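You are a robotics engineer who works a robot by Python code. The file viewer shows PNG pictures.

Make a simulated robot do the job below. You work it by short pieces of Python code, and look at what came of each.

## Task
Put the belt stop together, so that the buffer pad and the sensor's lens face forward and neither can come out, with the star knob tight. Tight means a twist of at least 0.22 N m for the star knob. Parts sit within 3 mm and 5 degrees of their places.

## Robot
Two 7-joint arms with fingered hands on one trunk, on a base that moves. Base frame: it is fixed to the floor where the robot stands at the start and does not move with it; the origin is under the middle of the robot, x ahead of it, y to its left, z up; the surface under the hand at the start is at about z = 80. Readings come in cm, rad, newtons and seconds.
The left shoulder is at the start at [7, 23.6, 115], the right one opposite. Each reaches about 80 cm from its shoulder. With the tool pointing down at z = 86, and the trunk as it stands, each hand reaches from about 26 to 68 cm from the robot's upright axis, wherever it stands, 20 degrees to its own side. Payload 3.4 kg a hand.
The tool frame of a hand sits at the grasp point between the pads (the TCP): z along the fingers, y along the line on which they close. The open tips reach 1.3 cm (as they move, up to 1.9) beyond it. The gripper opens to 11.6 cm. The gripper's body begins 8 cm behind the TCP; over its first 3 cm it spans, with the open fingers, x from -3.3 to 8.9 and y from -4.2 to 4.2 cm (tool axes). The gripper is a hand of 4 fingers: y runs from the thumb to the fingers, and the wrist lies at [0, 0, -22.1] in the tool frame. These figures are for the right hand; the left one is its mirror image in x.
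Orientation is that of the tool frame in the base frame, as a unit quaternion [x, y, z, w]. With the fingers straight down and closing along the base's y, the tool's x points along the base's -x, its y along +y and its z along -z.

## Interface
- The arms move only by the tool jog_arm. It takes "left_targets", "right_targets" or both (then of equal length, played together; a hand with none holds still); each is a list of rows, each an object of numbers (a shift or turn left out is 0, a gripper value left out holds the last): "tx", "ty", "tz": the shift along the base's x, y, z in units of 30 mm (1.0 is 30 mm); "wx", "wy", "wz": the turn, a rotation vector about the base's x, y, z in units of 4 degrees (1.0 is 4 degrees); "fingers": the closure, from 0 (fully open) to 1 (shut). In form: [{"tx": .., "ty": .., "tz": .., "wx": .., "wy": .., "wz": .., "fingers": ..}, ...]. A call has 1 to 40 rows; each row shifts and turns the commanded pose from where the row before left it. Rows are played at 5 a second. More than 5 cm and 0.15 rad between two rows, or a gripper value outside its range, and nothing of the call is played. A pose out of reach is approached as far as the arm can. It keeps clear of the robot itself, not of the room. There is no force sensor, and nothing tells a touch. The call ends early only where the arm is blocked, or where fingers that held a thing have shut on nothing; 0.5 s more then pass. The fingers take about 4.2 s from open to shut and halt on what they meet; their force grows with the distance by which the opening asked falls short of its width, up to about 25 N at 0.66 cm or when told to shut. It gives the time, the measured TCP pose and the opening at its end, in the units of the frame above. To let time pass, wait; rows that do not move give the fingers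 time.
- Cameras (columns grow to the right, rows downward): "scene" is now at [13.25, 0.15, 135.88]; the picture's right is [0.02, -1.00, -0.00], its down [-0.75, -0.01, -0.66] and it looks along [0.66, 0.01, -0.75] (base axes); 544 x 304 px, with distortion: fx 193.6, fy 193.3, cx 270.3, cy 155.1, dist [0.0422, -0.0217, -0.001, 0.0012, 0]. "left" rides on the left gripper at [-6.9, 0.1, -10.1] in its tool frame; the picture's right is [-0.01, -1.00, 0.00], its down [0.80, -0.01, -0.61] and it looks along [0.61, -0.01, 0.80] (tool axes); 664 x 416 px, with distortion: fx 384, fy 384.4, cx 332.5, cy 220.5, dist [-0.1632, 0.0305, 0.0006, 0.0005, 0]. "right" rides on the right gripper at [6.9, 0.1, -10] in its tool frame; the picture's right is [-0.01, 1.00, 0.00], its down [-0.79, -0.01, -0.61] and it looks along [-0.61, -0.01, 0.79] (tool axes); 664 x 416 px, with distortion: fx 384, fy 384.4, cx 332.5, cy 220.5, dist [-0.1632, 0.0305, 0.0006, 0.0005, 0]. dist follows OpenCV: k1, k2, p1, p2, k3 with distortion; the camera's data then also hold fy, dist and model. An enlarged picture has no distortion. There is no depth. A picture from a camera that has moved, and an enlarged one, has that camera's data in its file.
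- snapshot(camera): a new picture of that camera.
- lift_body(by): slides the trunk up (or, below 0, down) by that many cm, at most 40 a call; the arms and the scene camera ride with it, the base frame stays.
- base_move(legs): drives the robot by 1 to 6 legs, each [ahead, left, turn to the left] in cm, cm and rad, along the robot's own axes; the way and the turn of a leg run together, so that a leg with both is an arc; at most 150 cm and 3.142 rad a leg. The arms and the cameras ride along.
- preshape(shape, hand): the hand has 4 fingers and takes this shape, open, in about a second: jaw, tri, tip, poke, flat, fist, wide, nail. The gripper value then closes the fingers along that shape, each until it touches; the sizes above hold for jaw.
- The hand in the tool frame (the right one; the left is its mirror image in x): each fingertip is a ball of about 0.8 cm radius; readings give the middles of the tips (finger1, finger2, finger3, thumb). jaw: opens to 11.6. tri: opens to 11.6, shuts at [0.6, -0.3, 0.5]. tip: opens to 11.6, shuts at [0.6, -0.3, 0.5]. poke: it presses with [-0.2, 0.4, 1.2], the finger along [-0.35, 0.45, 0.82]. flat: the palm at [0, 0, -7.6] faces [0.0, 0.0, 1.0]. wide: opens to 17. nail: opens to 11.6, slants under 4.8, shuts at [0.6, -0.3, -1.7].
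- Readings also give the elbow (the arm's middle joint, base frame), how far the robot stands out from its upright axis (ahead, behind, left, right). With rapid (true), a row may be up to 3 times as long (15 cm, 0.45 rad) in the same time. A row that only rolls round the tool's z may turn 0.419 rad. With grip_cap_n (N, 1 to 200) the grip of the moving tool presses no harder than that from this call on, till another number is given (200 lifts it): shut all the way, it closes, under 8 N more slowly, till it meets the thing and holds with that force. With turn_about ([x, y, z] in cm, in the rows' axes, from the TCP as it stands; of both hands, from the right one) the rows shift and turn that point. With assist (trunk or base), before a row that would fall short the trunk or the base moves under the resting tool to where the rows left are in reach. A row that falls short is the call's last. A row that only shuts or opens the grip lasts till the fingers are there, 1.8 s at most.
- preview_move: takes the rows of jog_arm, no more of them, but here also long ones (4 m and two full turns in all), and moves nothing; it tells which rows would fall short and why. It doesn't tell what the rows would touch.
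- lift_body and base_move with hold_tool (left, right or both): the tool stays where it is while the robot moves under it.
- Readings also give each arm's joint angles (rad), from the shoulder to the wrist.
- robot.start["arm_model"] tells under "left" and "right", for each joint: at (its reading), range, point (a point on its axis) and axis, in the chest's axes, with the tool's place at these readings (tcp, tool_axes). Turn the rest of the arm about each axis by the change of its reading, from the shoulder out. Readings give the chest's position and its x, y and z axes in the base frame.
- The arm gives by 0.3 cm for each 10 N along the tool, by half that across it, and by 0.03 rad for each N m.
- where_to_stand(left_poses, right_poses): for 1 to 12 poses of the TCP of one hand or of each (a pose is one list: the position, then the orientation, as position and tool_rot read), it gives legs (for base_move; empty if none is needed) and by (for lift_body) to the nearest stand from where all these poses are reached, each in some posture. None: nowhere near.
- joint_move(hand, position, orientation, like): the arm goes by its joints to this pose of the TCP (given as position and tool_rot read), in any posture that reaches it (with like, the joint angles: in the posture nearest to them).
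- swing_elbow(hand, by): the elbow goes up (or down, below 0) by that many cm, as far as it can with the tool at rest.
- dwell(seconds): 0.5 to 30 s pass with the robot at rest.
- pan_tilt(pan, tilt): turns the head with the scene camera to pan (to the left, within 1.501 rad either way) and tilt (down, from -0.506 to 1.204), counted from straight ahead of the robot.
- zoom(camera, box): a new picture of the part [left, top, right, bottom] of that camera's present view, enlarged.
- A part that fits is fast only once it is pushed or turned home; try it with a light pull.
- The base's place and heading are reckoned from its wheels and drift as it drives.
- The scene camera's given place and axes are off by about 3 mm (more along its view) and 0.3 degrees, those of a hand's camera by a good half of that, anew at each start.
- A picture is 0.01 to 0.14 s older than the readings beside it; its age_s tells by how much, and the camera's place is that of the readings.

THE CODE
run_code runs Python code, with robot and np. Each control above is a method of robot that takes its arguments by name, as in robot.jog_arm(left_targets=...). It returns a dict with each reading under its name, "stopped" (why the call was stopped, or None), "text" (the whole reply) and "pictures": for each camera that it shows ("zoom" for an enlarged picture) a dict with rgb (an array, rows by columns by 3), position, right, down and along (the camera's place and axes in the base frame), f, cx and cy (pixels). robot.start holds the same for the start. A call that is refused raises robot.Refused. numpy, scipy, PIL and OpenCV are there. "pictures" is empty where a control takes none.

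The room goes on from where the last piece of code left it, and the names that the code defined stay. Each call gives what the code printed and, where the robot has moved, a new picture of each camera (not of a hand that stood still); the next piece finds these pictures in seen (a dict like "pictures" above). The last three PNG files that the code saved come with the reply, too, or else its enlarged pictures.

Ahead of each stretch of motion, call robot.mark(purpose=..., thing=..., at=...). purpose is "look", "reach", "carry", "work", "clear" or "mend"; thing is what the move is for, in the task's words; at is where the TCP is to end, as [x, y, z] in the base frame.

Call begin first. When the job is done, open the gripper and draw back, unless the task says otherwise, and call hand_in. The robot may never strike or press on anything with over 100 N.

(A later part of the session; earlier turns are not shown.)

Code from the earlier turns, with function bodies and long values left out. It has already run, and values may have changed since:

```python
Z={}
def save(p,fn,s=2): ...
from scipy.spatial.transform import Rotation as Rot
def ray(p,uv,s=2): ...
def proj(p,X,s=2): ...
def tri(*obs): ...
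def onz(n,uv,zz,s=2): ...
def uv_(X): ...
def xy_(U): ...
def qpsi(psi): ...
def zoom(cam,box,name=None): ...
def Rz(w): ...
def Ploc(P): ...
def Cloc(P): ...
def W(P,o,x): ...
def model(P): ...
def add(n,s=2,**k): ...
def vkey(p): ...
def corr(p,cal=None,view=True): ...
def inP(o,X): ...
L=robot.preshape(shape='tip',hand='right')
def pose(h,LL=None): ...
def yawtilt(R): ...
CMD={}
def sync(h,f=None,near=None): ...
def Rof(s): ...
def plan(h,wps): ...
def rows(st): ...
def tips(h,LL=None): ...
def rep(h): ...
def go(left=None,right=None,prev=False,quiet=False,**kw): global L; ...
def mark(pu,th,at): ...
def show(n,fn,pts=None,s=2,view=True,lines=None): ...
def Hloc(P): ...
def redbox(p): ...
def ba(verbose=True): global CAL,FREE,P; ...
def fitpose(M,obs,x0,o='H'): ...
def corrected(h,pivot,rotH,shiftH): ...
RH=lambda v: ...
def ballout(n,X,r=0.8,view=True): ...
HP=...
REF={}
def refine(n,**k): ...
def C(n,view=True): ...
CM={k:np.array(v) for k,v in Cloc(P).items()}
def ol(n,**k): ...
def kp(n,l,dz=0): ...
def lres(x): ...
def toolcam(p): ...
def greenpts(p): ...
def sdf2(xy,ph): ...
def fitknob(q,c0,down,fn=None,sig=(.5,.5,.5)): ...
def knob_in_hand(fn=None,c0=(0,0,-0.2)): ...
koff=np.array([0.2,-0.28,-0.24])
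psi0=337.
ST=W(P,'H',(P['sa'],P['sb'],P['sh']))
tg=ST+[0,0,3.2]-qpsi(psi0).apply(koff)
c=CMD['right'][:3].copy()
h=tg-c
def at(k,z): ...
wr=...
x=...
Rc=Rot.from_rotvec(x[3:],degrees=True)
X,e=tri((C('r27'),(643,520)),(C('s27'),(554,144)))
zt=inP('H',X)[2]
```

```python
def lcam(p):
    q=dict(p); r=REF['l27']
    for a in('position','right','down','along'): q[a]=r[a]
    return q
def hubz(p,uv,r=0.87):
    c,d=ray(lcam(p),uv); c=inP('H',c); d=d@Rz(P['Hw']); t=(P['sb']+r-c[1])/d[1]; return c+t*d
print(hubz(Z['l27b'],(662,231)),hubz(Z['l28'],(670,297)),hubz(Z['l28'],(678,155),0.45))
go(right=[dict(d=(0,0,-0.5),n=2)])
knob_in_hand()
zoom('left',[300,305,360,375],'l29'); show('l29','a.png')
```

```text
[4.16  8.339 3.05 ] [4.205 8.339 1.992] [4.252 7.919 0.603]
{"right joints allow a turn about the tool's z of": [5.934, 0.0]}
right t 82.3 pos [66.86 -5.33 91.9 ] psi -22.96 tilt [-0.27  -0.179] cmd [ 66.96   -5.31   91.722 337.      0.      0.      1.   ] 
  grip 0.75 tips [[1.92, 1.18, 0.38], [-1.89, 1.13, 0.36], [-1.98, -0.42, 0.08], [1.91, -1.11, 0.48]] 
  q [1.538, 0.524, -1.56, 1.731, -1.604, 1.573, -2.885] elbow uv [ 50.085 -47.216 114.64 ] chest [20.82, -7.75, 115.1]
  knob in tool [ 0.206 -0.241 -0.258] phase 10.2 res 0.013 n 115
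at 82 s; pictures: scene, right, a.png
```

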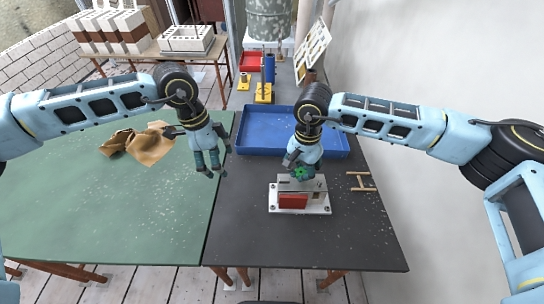

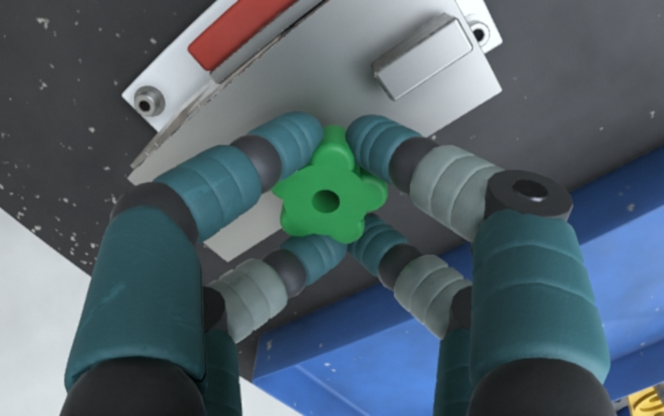

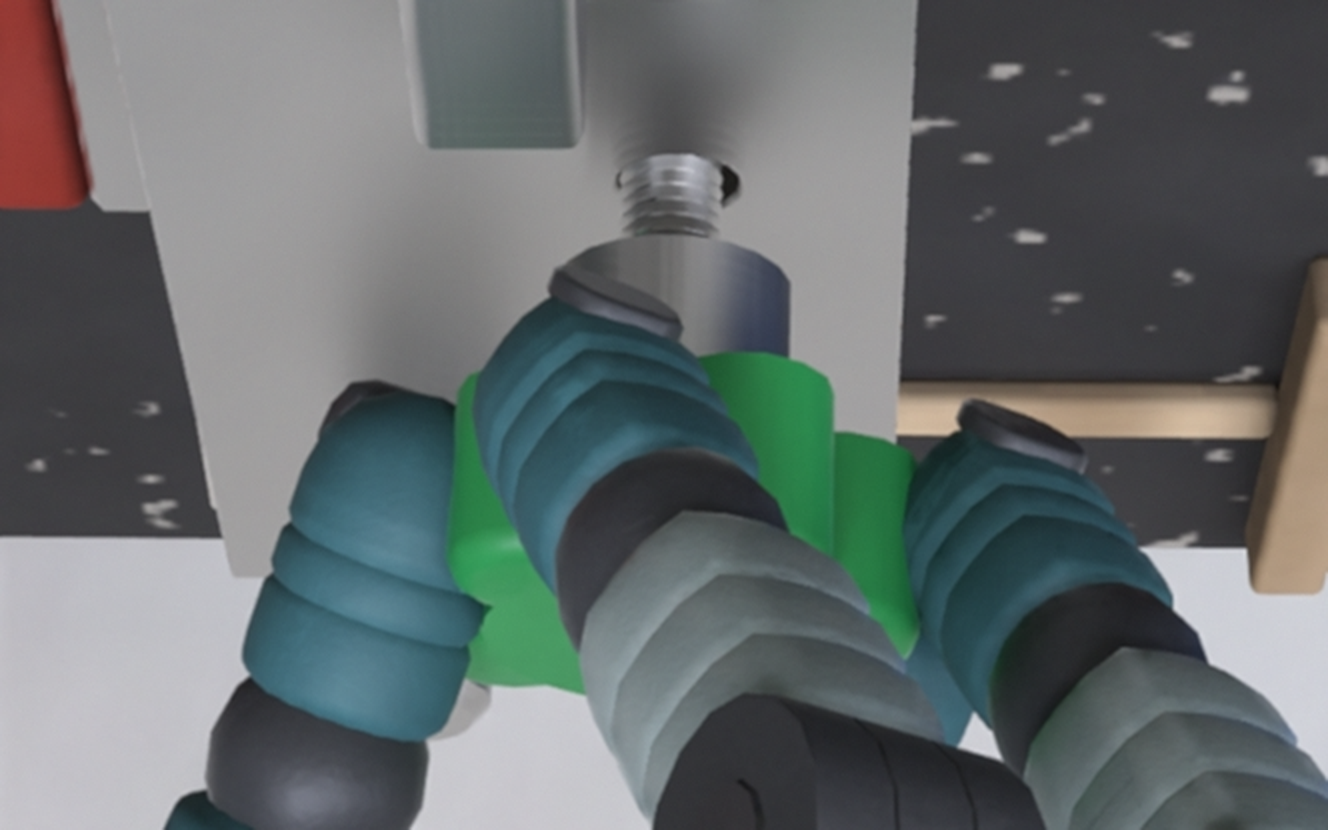

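```python
print(hubz(Z['l29'],(670,236)))
go(right=[dict(d=(0,0,-0.45),n=2)])
knob_in_hand()
zoom('left',[300,305,360,375],'l30'); show('l30','a.png')
```

```text
[4.199 8.339 1.498]
{"right joints allow a turn about the tool's z of": [5.934, 0.0]}
right t 83.4 pos [67.01 -5.38 91.37] psi -22.96 tilt [-0.247 -0.067] cmd [ 66.96   -5.31   91.272 337.      0.      0.      1.   ] 
  grip 0.74 tips [[1.92, 1.18, 0.38], [-1.89, 1.13, 0.36], [-1.91, -0.27, 0.03], [1.96, -1.01, 0.4]] 
  q [1.529, 0.525, -1.566, 1.73, -1.609, 1.566, -2.889] elbow uv [ 50.294 -47.109 114.07 ] chest [20.77, -7.75, 115.11]
  knob in tool [ 0.225 -0.208 -0.278] phase 9.4 res 0.010 n 112
at 83 s; pictures: scene, right, a.png
```

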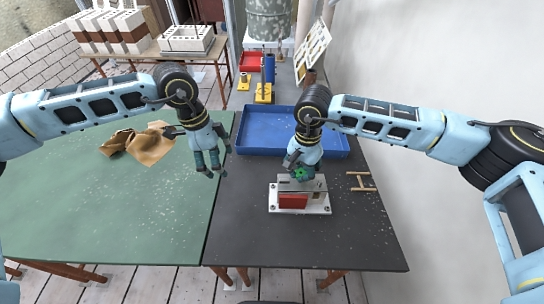

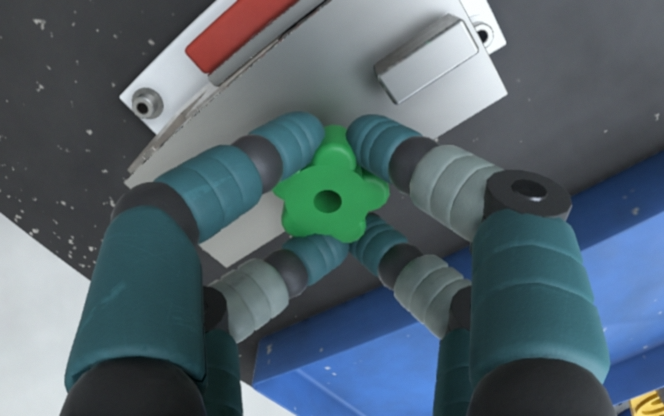

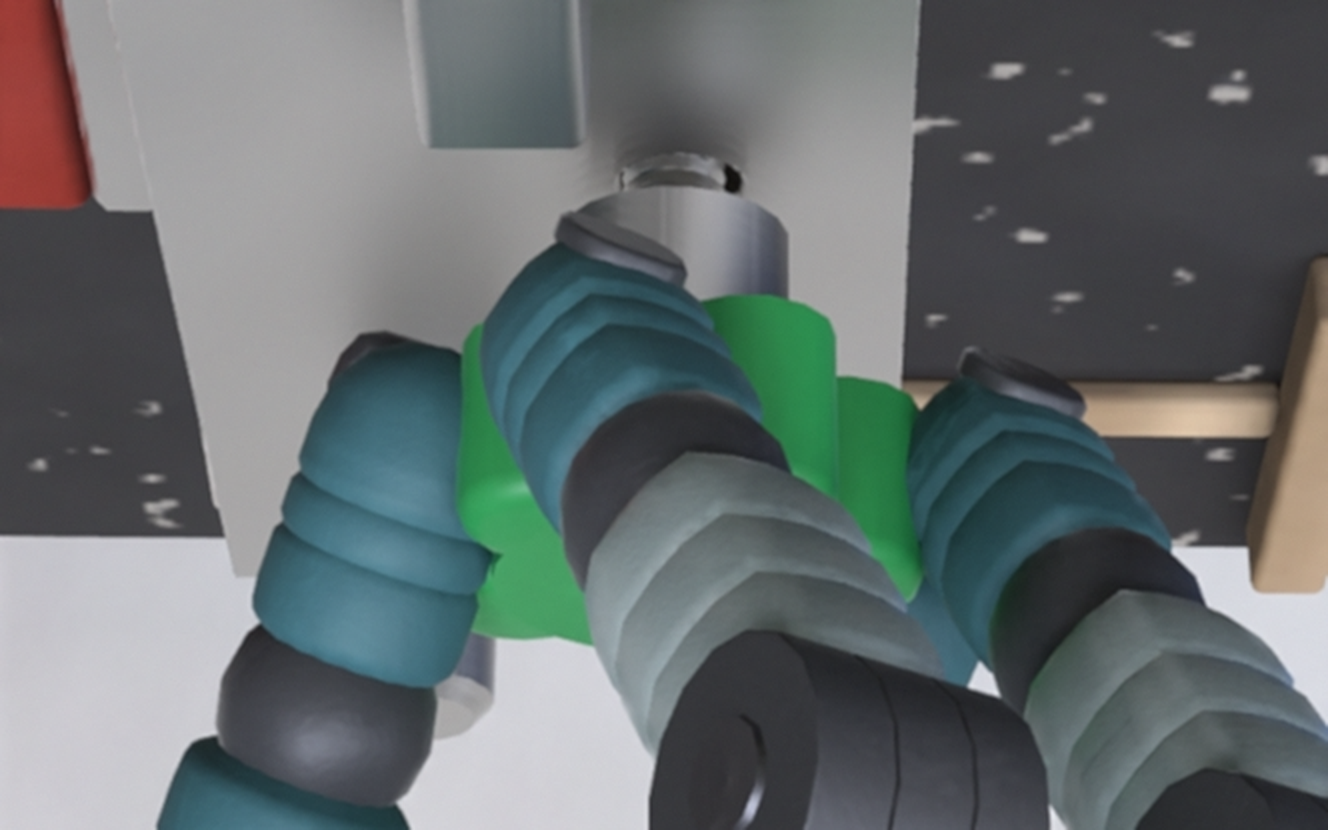

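```python
print(hubz(Z['l30'],(670,186)))
go(right=[dict(d=(0,0,-0.2),n=1)])
knob_in_hand()
zoom('left',[300,305,360,375],'l31'); show('l31','a.png')
```

```text
[4.194 8.339 1.086]
{"right joints allow a turn about the tool's z of": [5.934, 0.0]}
right t 84.2 pos [67.01 -5.37 91.35] psi -22.96 tilt [-0.247 -0.067] cmd [ 66.96   -5.31   91.072 337.      0.      0.      1.   ] 
  grip 0.74 tips [[1.92, 1.18, 0.38], [-1.94, 1.06, 0.35], [-1.91, -0.27, 0.03], [1.96, -1.01, 0.4]] 
  q [1.529, 0.525, -1.566, 1.73, -1.611, 1.564, -2.889] elbow uv [ 50.271 -47.299 113.92 ] chest [20.83, -7.99, 115.01]
  knob in tool [ 0.223 -0.201 -0.3  ] phase 9.5 res 0.011 n 112
at 84 s; pictures: scene, a.png
```

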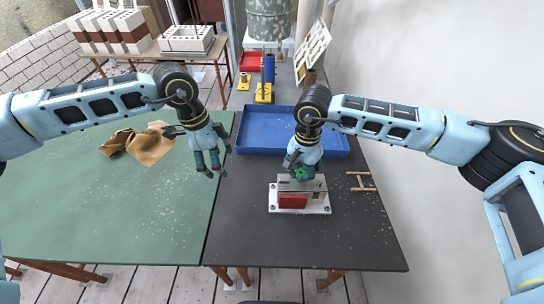

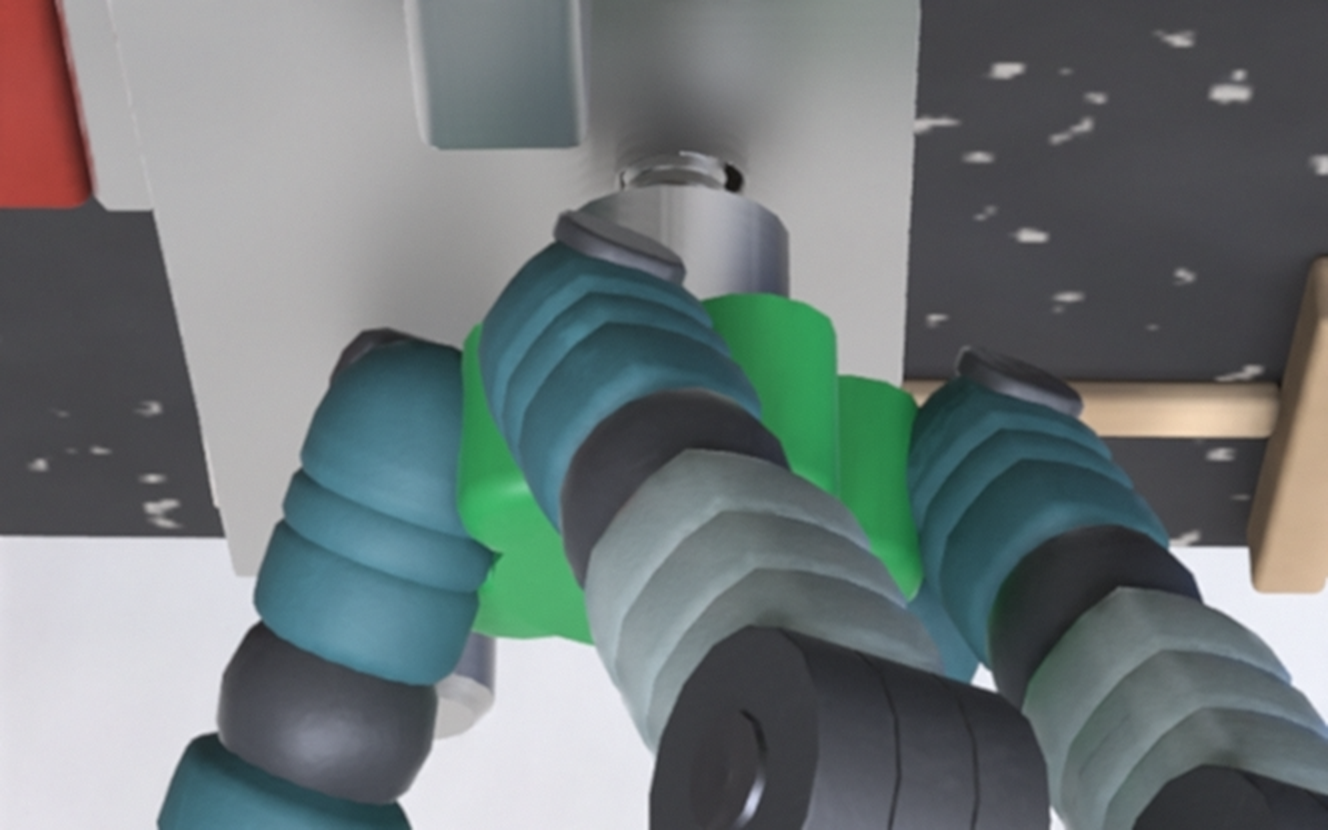

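```python
def roll(deg,off=(0,0),step=20,dz=0,**kw):
    global L
    s=CMD['right']; o=qpsi(s[3]).apply([off[0],off[1],0]); n=int(np.ceil(abs(deg)/step))
    e=s.copy(); e[3]+=deg; e[:3]=s[:3]+o-qpsi(e[3]).apply([off[0],off[1],0]); e[2]+=dz
    if np.linalg.norm(o)>0: kw['turn_about']=[float(a) for a in o]
    mk=lambda n:[dict(wz=float(deg/n/4),tz=float(dz/n/3),fingers=float(s[6])) for _ in range(n)]
    try: L=robot.jog_arm(right_targets=mk(n),**kw)
    except robot.Refused as ex:
        print('refused:',ex); L=robot.jog_arm(right_targets=mk(int(np.ceil(abs(deg)/8.4))),**kw)
    CMD['right']=e
    if L['stopped']: print('STOPPED',L['stopped'],L['text'])
    rep('right'); return not L['stopped']
mark('work','star knob',CMD['right'][:3])
roll(-144,(0.21,-0.21),step=16)
knob_in_hand('b.png')
zoom('left',[300,305,360,375],'l32'); show('l32','a.png')
```

```text
right t 86.7 pos [66.48 -5.75 91.31] psi -166.90 tilt [0.342 0.039] cmd [ 66.527  -5.673  91.072 193.      0.      0.      1.   ] 
  grip 0.73 tips [[1.92, 1.18, 0.38], [-1.95, 1.15, 0.4], [-1.9, -0.22, -0.09], [1.96, -1.01, 0.4]] 
  q [1.491, 0.546, -1.524, 1.761, -1.635, 1.583, -0.367] elbow uv [ 49.991 -47.677 113.1  ] chest [20.83, -8.02, 115.01]
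  knob in tool [ 0.257 -0.186 -0.3  ] phase 8.8 res 0.017 n 124
at 87 s; pictures: scene, right, b.png, a.png
```

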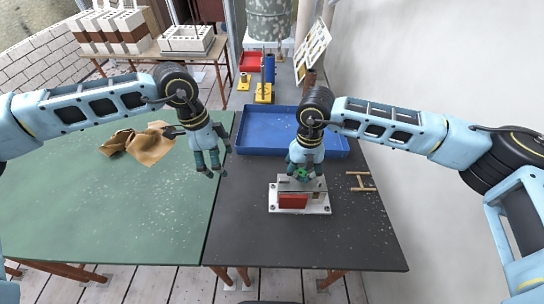

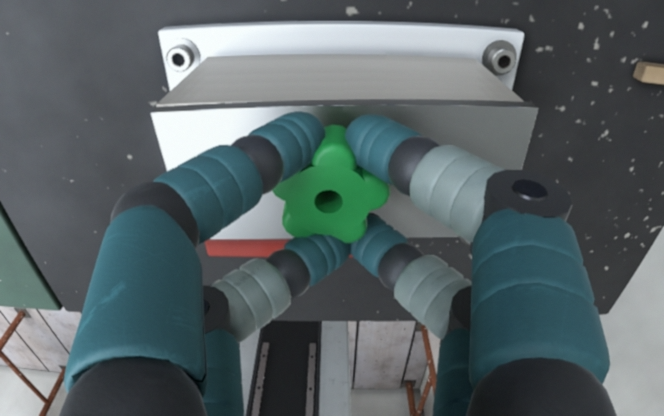

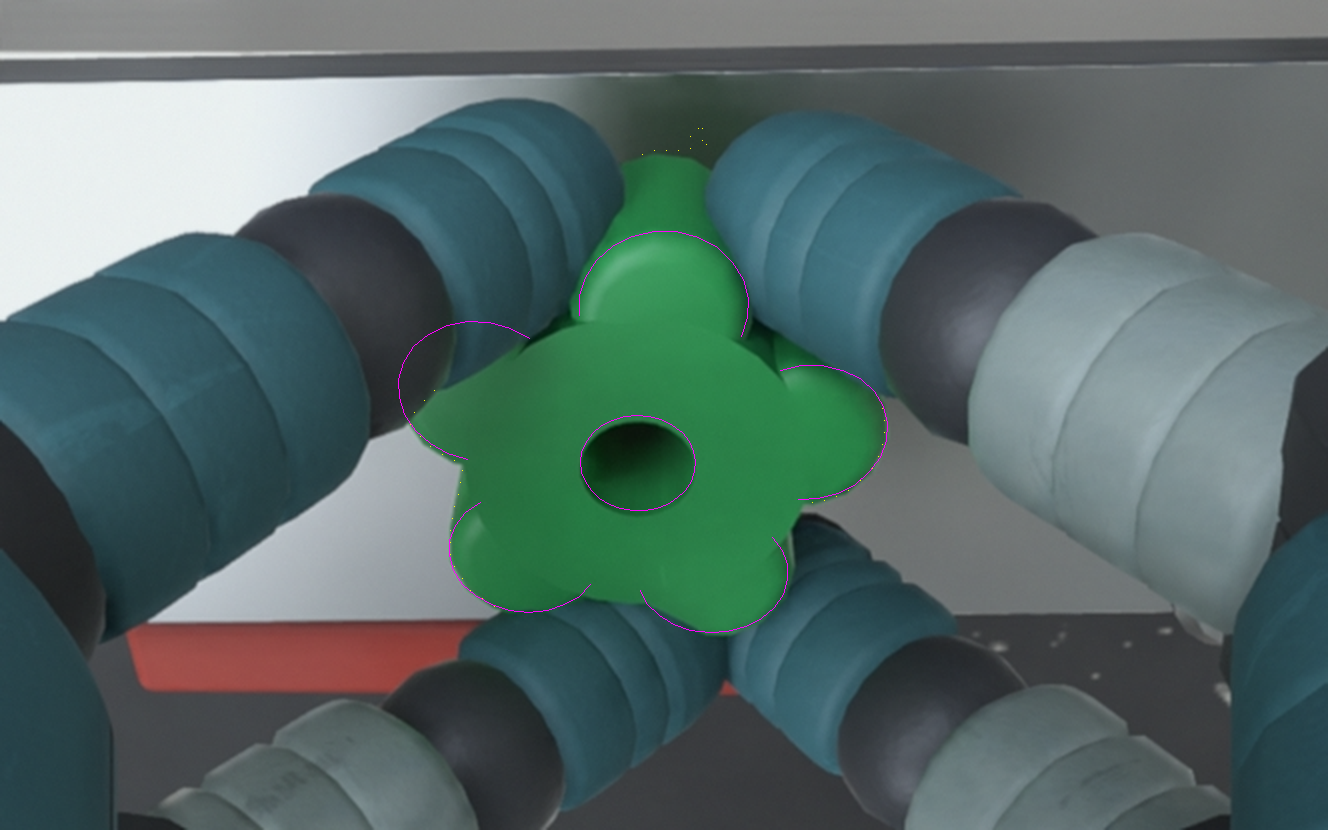

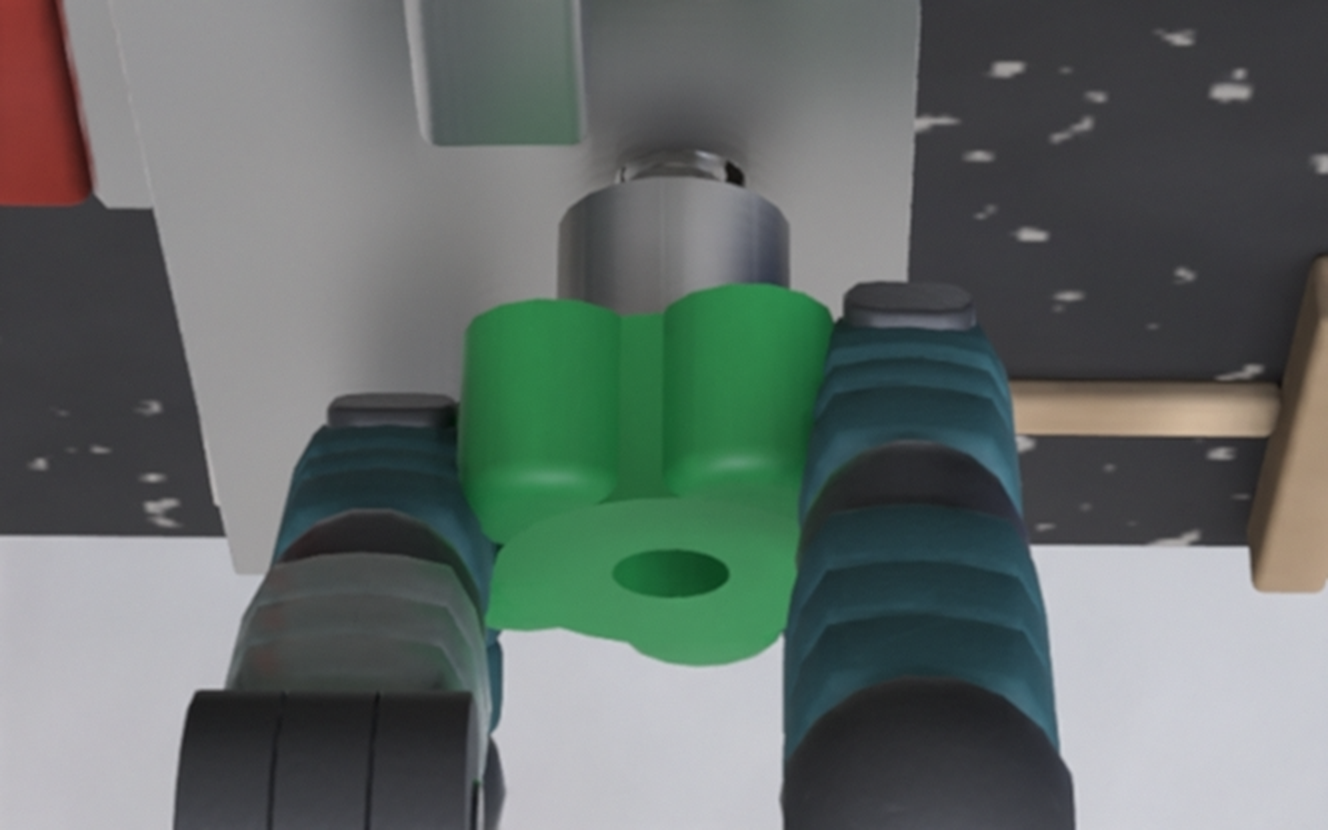

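```python
roll(-186,(0.2,-0.19),step=19)
knob_in_hand('b.png')
zoom('left',[300,305,360,375],'l33'); show('l33','a.png')
```

```text
right t 89.3 pos [66.73 -5.27 91.32] psi 7.11 tilt [-0.114 -0.007] cmd [66.855 -5.23  91.072  7.     0.     0.     1.   ] 
  grip 0.76 tips [[1.92, 1.18, 0.38], [-1.92, 1.03, 0.44], [-1.84, -0.28, 0.04], [1.95, -1.15, 0.41]] 
  q [1.447, 0.518, -1.468, 1.731, -1.672, 1.63, 2.869] elbow uv [ 50.047 -46.931 112.15 ] chest [20.85, -7.9, 114.96]
  knob in tool [ 0.223 -0.236 -0.264] phase 9.2 res 0.012 n 119
at 89 s; pictures: scene, right, b.png, a.png
```

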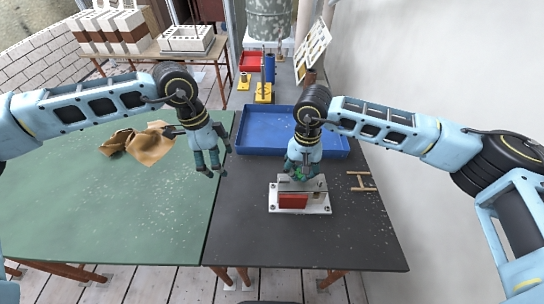

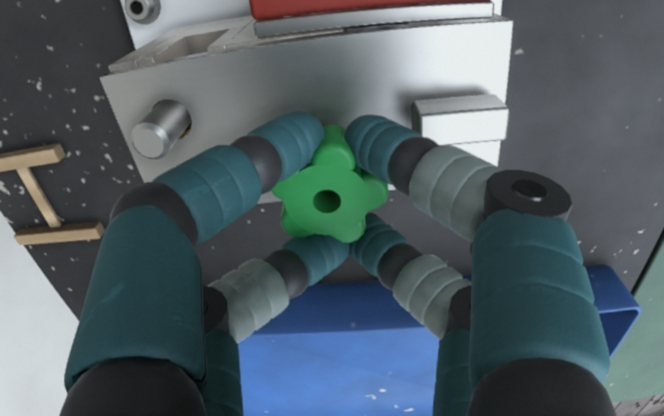

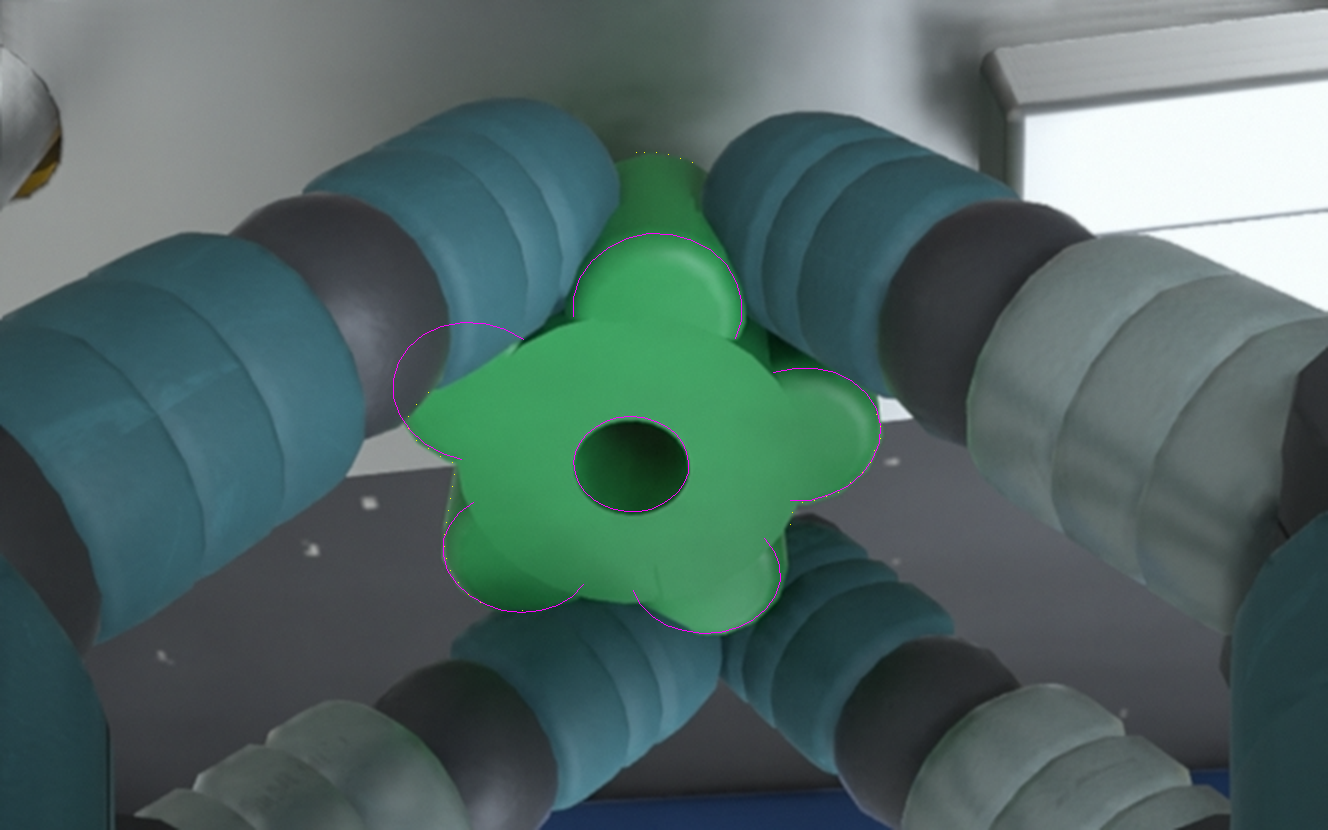

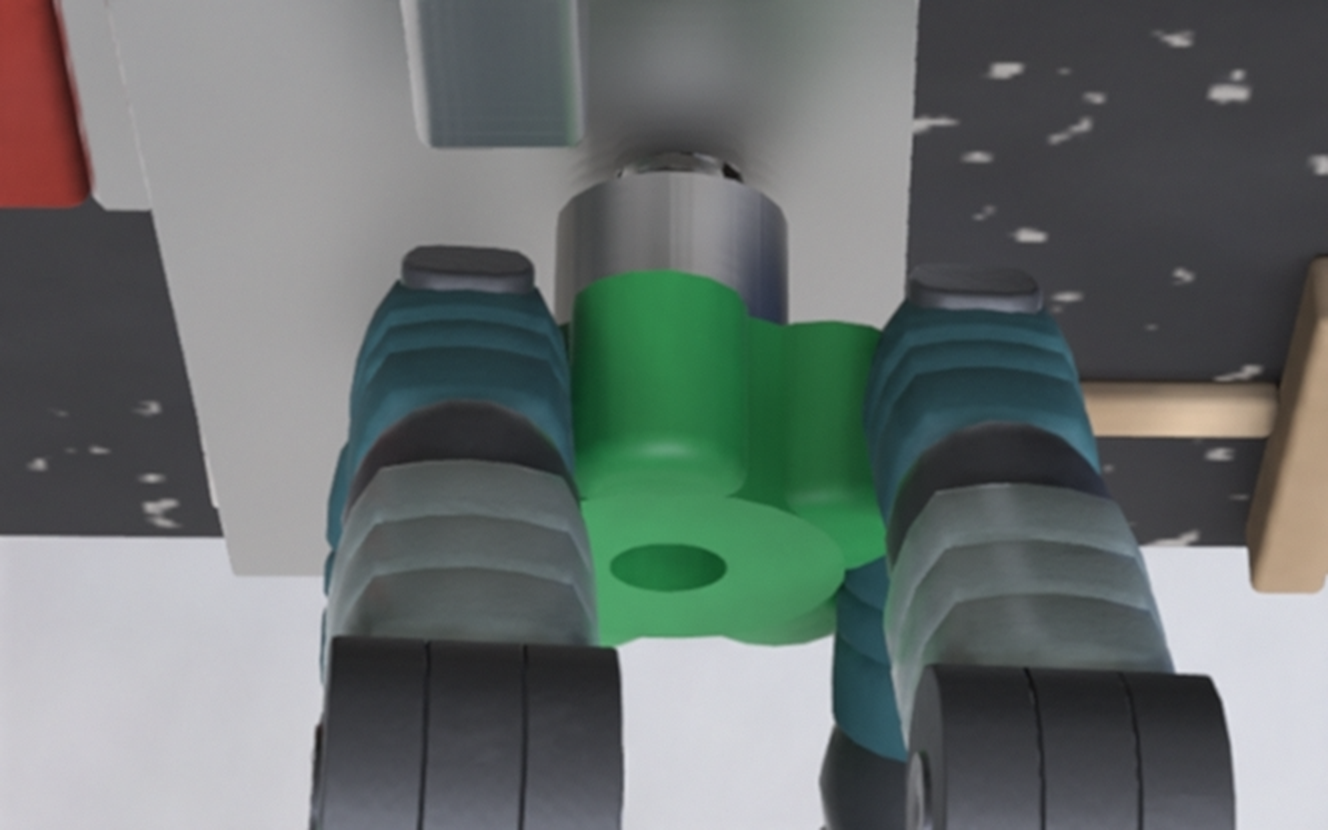

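```python
def open_knob(dz=0):
    go(right=([dict(d=(0,0,dz),f=0.9)] if dz else [])+[dict(f=0.62)],quiet=True)
    for i in range(4):
        y=np.abs(np.array(L['right_fingertips'])[:,1]); print('  open',L['t'],y)
        if y.min()>2.55: return True
        go(right=[dict(n=1)],quiet=True)
    return False
mark('work','star knob',[66.68,-5.45,91.22])
if open_knob(0.15):
    r=knob_in_hand('a.png')
    zoom('left',[290,285,370,375],'l34'); show('l34','b.png')
```

```text
{"right joints allow a turn about the tool's z of": [0.175, -5.76]}
  open 90.9 [2.97 3.08 3.1  2.93]
  knob in tool [ 0.251 -0.194 -0.254] phase 11.2 res 0.011 n 374
at 91 s; pictures: scene, right, a.png, b.png
```

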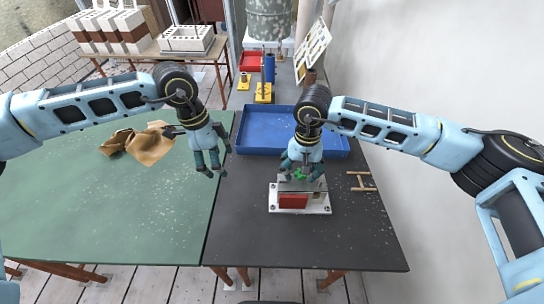

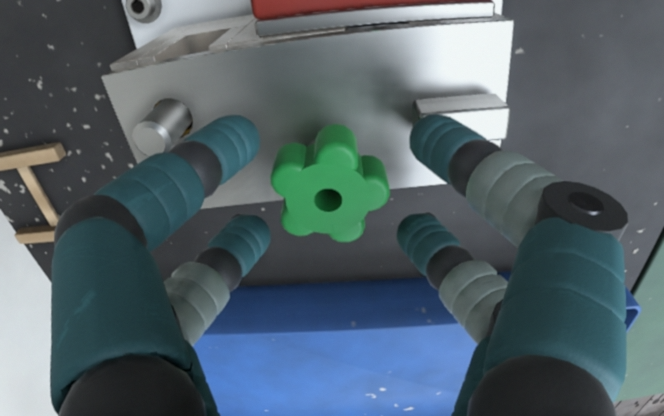

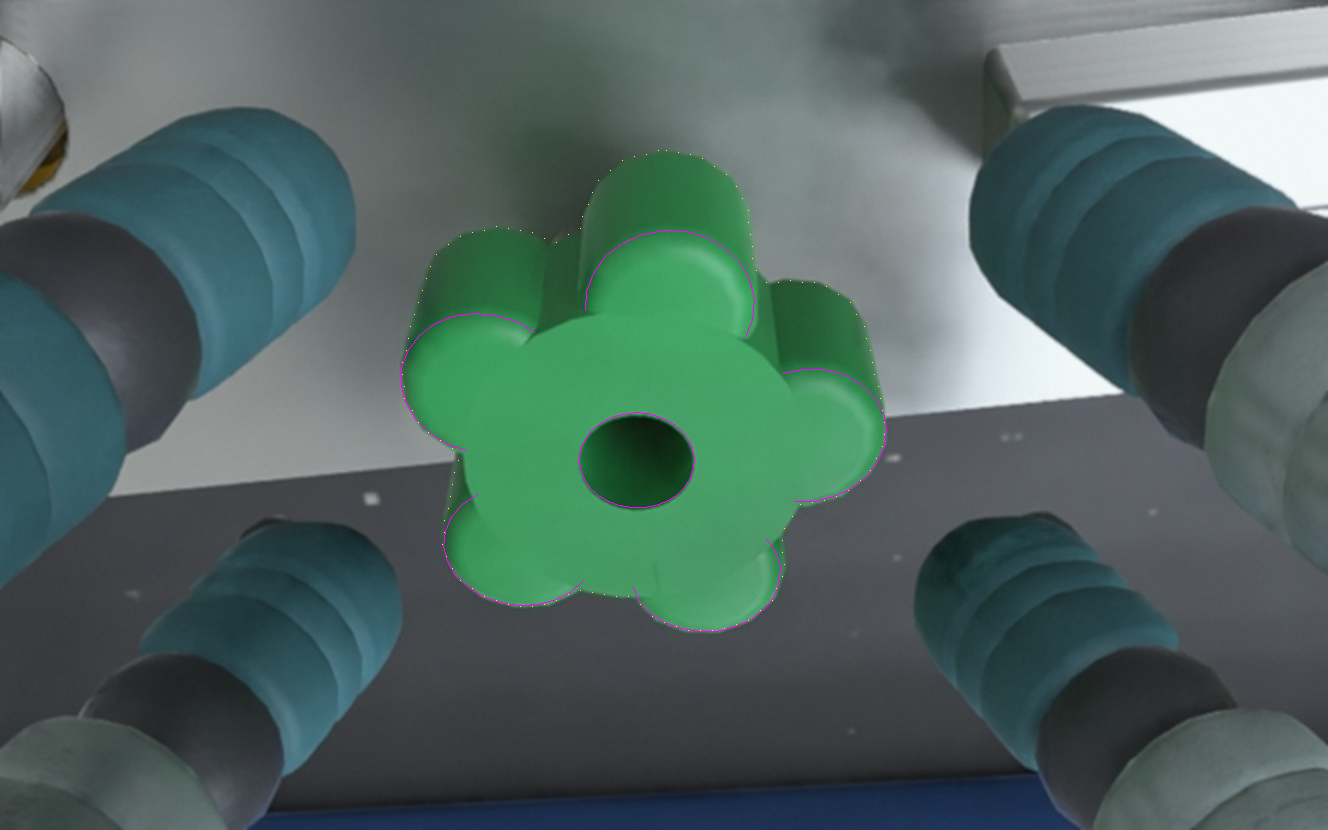

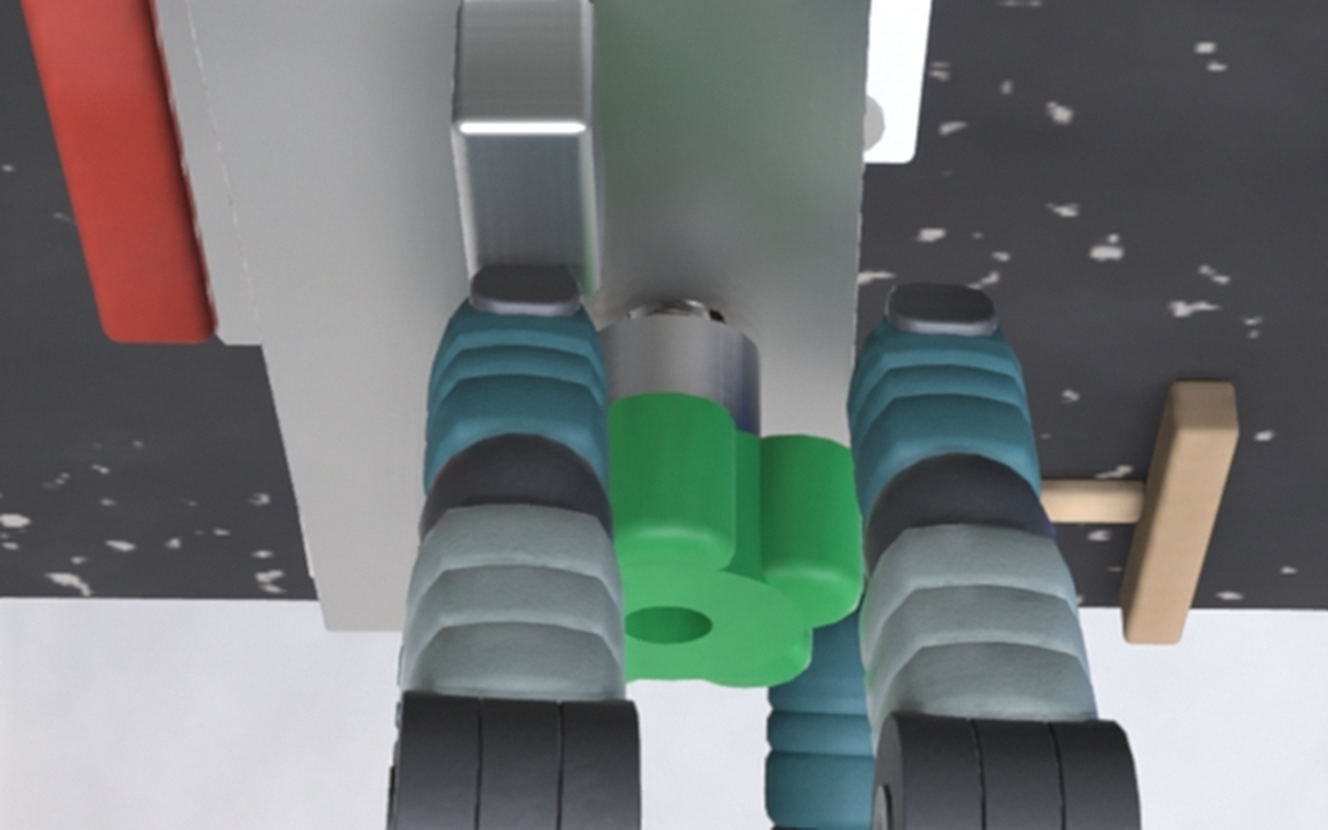

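```python
go(right=[dict(d=qpsi(7).apply([0.2,-0.2,-0.05]),psi=15)],quiet=True)
roll(304.8,step=23.5)
r=knob_in_hand()
if np.abs(r[0][:2]-[0.04,0]).max()<0.15:
    go(right=[dict(f=1.0)],grip_cap_n=8)
    r=knob_in_hand('a.png')
```

```text
{"right joints allow a turn about the tool's z of": [0.175, -5.585]}
STOPPED stopped in row 10 (right hand): the arm was blocked; the commanded pose is now the measured one t: 94.0
left_position: [61.55, 15.81, 96.25]
left_tool_rot: [0.776, -0.624, 0.069, 0.052]
left_grip_width: 6.36
left_shape: jaw
left_fingertips: [[-1.91, 4.06, 0.53], [1.89, 3.92, 0.49], [1.88, -3.92, 0.57], [-1.93, -3.83, 0.52]]
left_joint angles: [1.766, 0.862, -1.71, 1.883, -1.356, 1.393, 0.998]
left_elbow: [37.23, 39.15, 118.63]
right_position: [67.43, -5.27, 92.04]
right_tool_rot: [0.974, 0.225, 0.017, -0.006]
right_grip_width: 4.59
right_shape: tip
right_fingertips: [[1.91, 2.99, 0.44], [-1.85, 3.12, 0.49], [-1.88, -2.81, 0.39], [1.89, -3.15, 0.43]]
right_joint angles: [1.508, 0.527, -1.527, 1.724, -1.651, 1.567, -0.609]
right_elbow: [59.31, -34.9, 113.48]
right joints allow a turn about the tool's z of: [3.665, -2.269]
trunk travel left (down, up): [-65.8, 28.2]
robot x, y, heading: [20.49, -8.06, 0.218]
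stands out: [55.6, 26.3, 49.1, 41.1]
chest position: [20.45, -8.07, 115.17]
chest axes: [[0.9761, 0.2174, 0.0012], [-0.2174, 0.9761, 0.0015], [-0.0008, -0.0017, 1.0]]
head pan, tilt: [0.019, 0.85]
stopped in row 10 (right hand): the arm was blocked; the commanded pose is now the measured one
right t 94.0 pos [67.43 -5.27 92.04] psi -153.98 tilt [ 1.109 -1.744] cmd [ 66.681  -5.453  91.272 319.8     0.      0.      0.62 ] 
  grip 4.59 tips [[1.91, 2.99, 0.44], [-1.85, 3.12, 0.49], [-1.88, -2.81, 0.39], [1.89, -3.15, 0.43]] 
  q [1.508, 0.527, -1.527, 1.724, -1.651, 1.567, -0.609] elbow uv [ 50.186 -47.085 113.48 ] chest [20.45, -8.07, 115.17]
  knob in tool [-1.01  -0.089  0.296] phase -6.3 res 0.015 n 338
at 94 s; pictures: scene, right, left, 217_zoom.png
```

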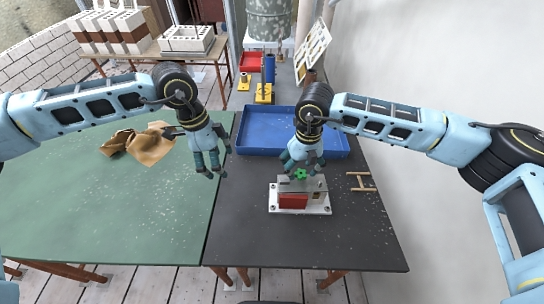

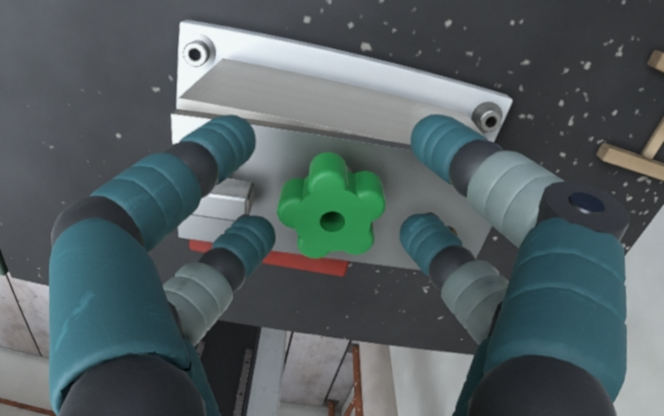

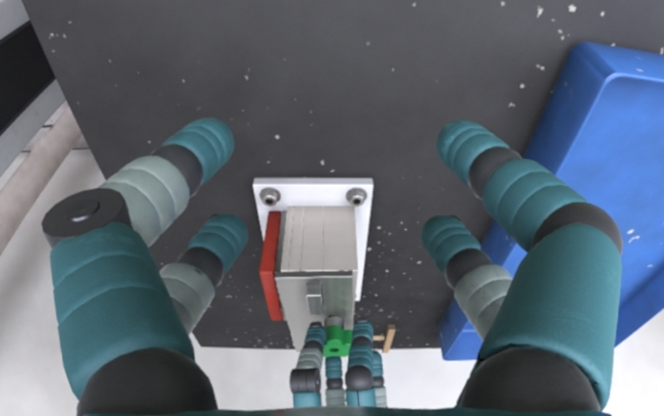

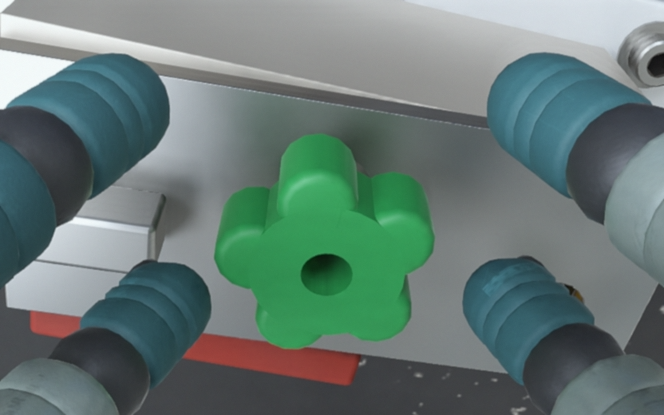

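```python
sync('right',near=206); print(CMD['right']); print(inP('H',tips('right')))
zoom('left',[270,260,390,385],'l35'); show('l35','a.png')
zoom('scene',[268,155,338,208],'s35'); show('s35','b.png')
zoom('right',[160,130,340,290],'r35'); show('r35','c.png')
```

```text
[ 67.43   -5.27   92.04  206.015   1.109  -1.744   0.62 ]
[[ 7.582  5.09   3.742]
 [ 3.96   4.089  3.557]
 [ 2.545  9.847  3.68 ]
 [ 6.131 11.056  3.776]]
at 94 s; pictures: a.png, b.png, c.png
```

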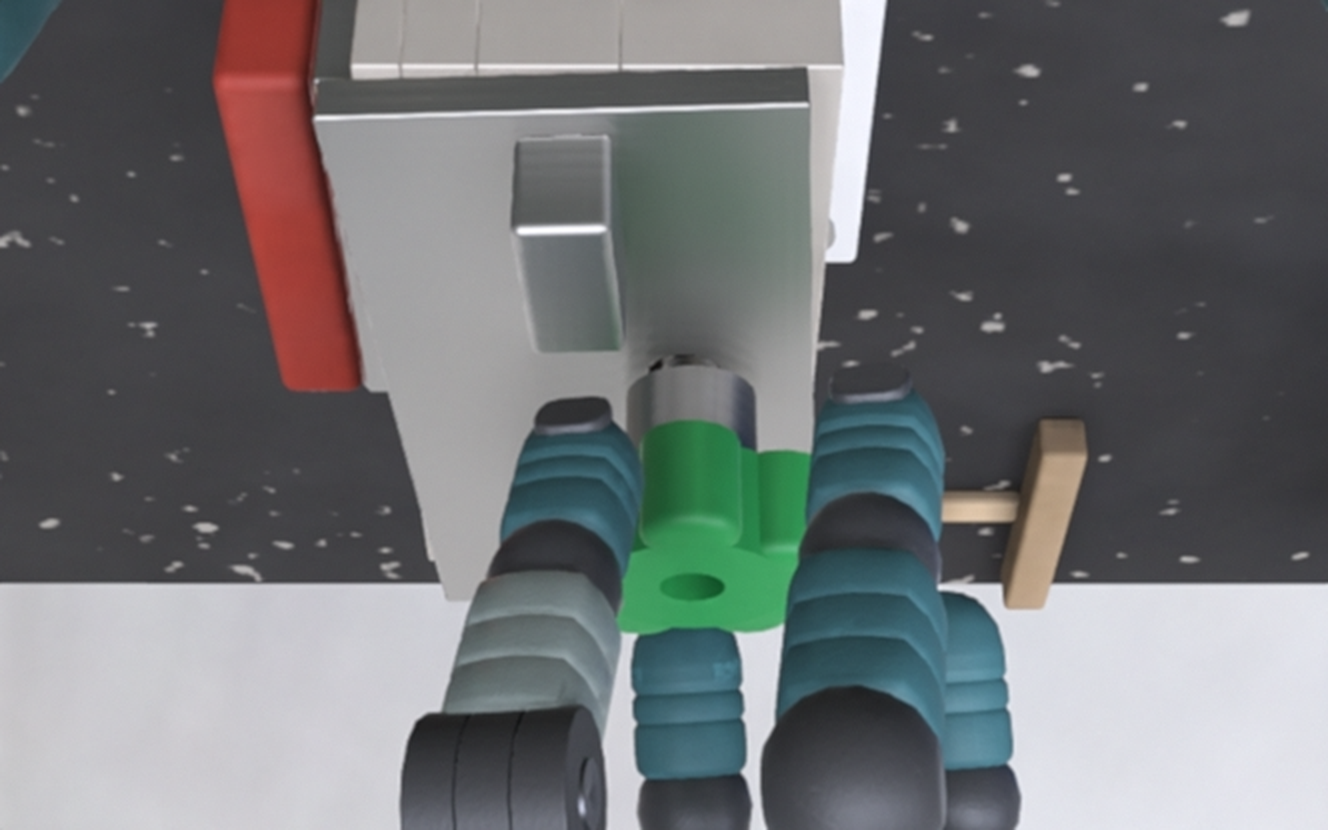

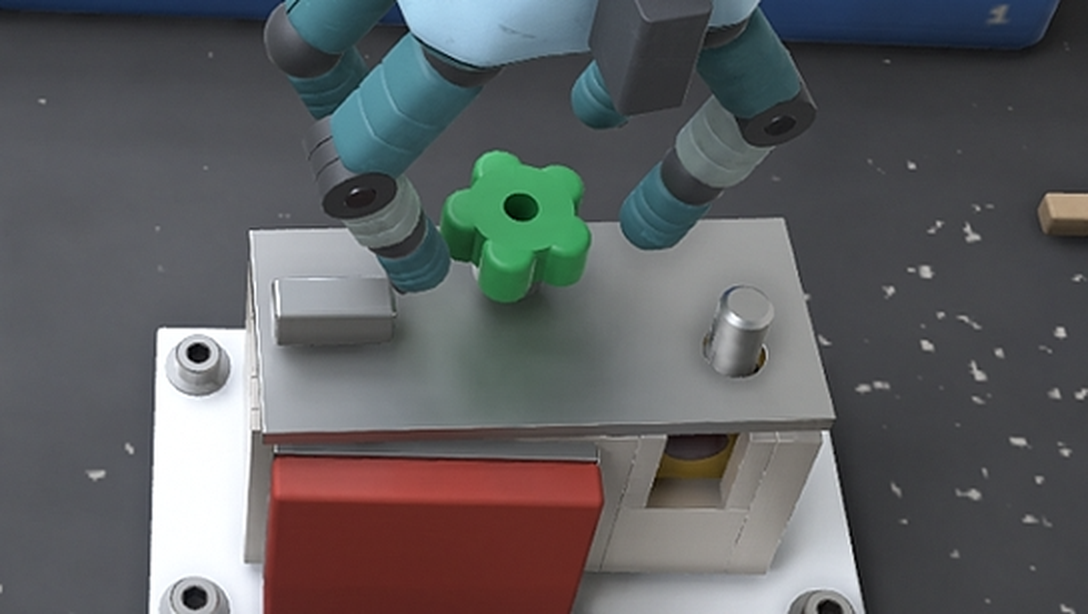

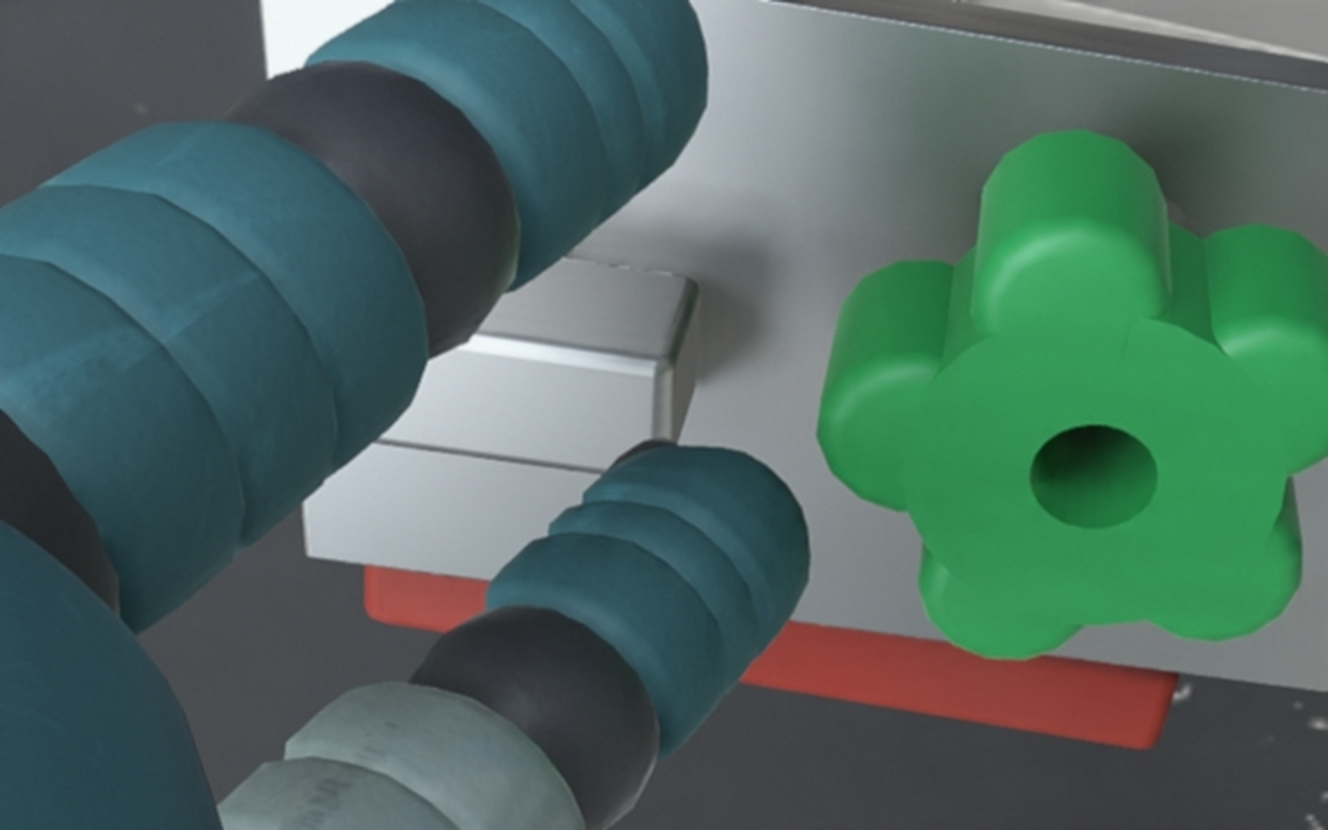

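```python
L=robot.dwell(seconds=0.5); rep('right')
r=knob_in_hand(c0=(-1,0,0.3))
p,R=pose('right'); print('knob by hand cam',inP('H',p+R.apply(r[0])))
CMD['right'][:3]=(CMD['right'][:3]+p)/2-[0,0,0.1]
a0=W(P,'H',(3.0,7.65,4.1))
mark('mend','cover plate',W(P,'H',(3.5,7.65,2.3)))
go(right=[dict(p=a0,psi=192.5,tilt=(0,0),f=0.56,n=4)])
r=knob_in_hand(c0=(1.2,0.2,0.5)); print(inP('H',tips('right')))
zoom('left',[270,260,390,385],'l36'); show('l36','a.png')
zoom('right',[130,60,540,330],'r36'); show('r36','b.png')
```

```text
right t 94.5 pos [68.1  -4.82 91.89] psi -153.51 tilt [ 1.011 -1.293] cmd [ 67.43   -5.27   92.04  206.015   1.109  -1.744   0.62 ] 
  grip 4.75 tips [[1.91, 2.99, 0.44], [-1.85, 3.12, 0.49], [-1.95, -3.08, 0.3], [1.89, -3.15, 0.43]] 
  q [1.506, 0.522, -1.527, 1.714, -1.648, 1.567, -0.625] elbow uv [ 50.428 -46.924 113.44 ] chest [20.91, -7.82, 115.23]
  knob in tool [-1.646  0.001  0.048] phase -5.3 res 0.015 n 332
knob by hand cam [4.17  7.444 3.882]
{"right joints allow a turn about the tool's z of": [3.316, -2.618]}
right t 95.8 pos [65.89 -5.32 91.79] psi -167.14 tilt [0.088 0.241] cmd [ 65.442  -5.607  92.015 192.5     0.      0.      0.56 ] 
  grip 5.06 tips [[1.89, 3.26, 0.47], [-1.9, 3.36, 0.47], [-1.98, -3.37, 0.51], [1.86, -3.24, 0.38]] 
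  q [1.499, 0.543, -1.52, 1.785, -1.628, 1.595, -0.333] elbow uv [ 50.011 -47.589 113.71 ] chest [20.95, -7.8, 115.23]
  knob in tool [0.784 0.282 0.215] phase -19.2 res 0.012 n 372
[[ 5.406  4.585  3.39 ]
 [ 1.617  4.464  3.404]
 [ 1.499 11.193  3.381]
 [ 5.34  11.084  3.496]]
at 96 s; pictures: scene, right, left, a.png, b.png
```

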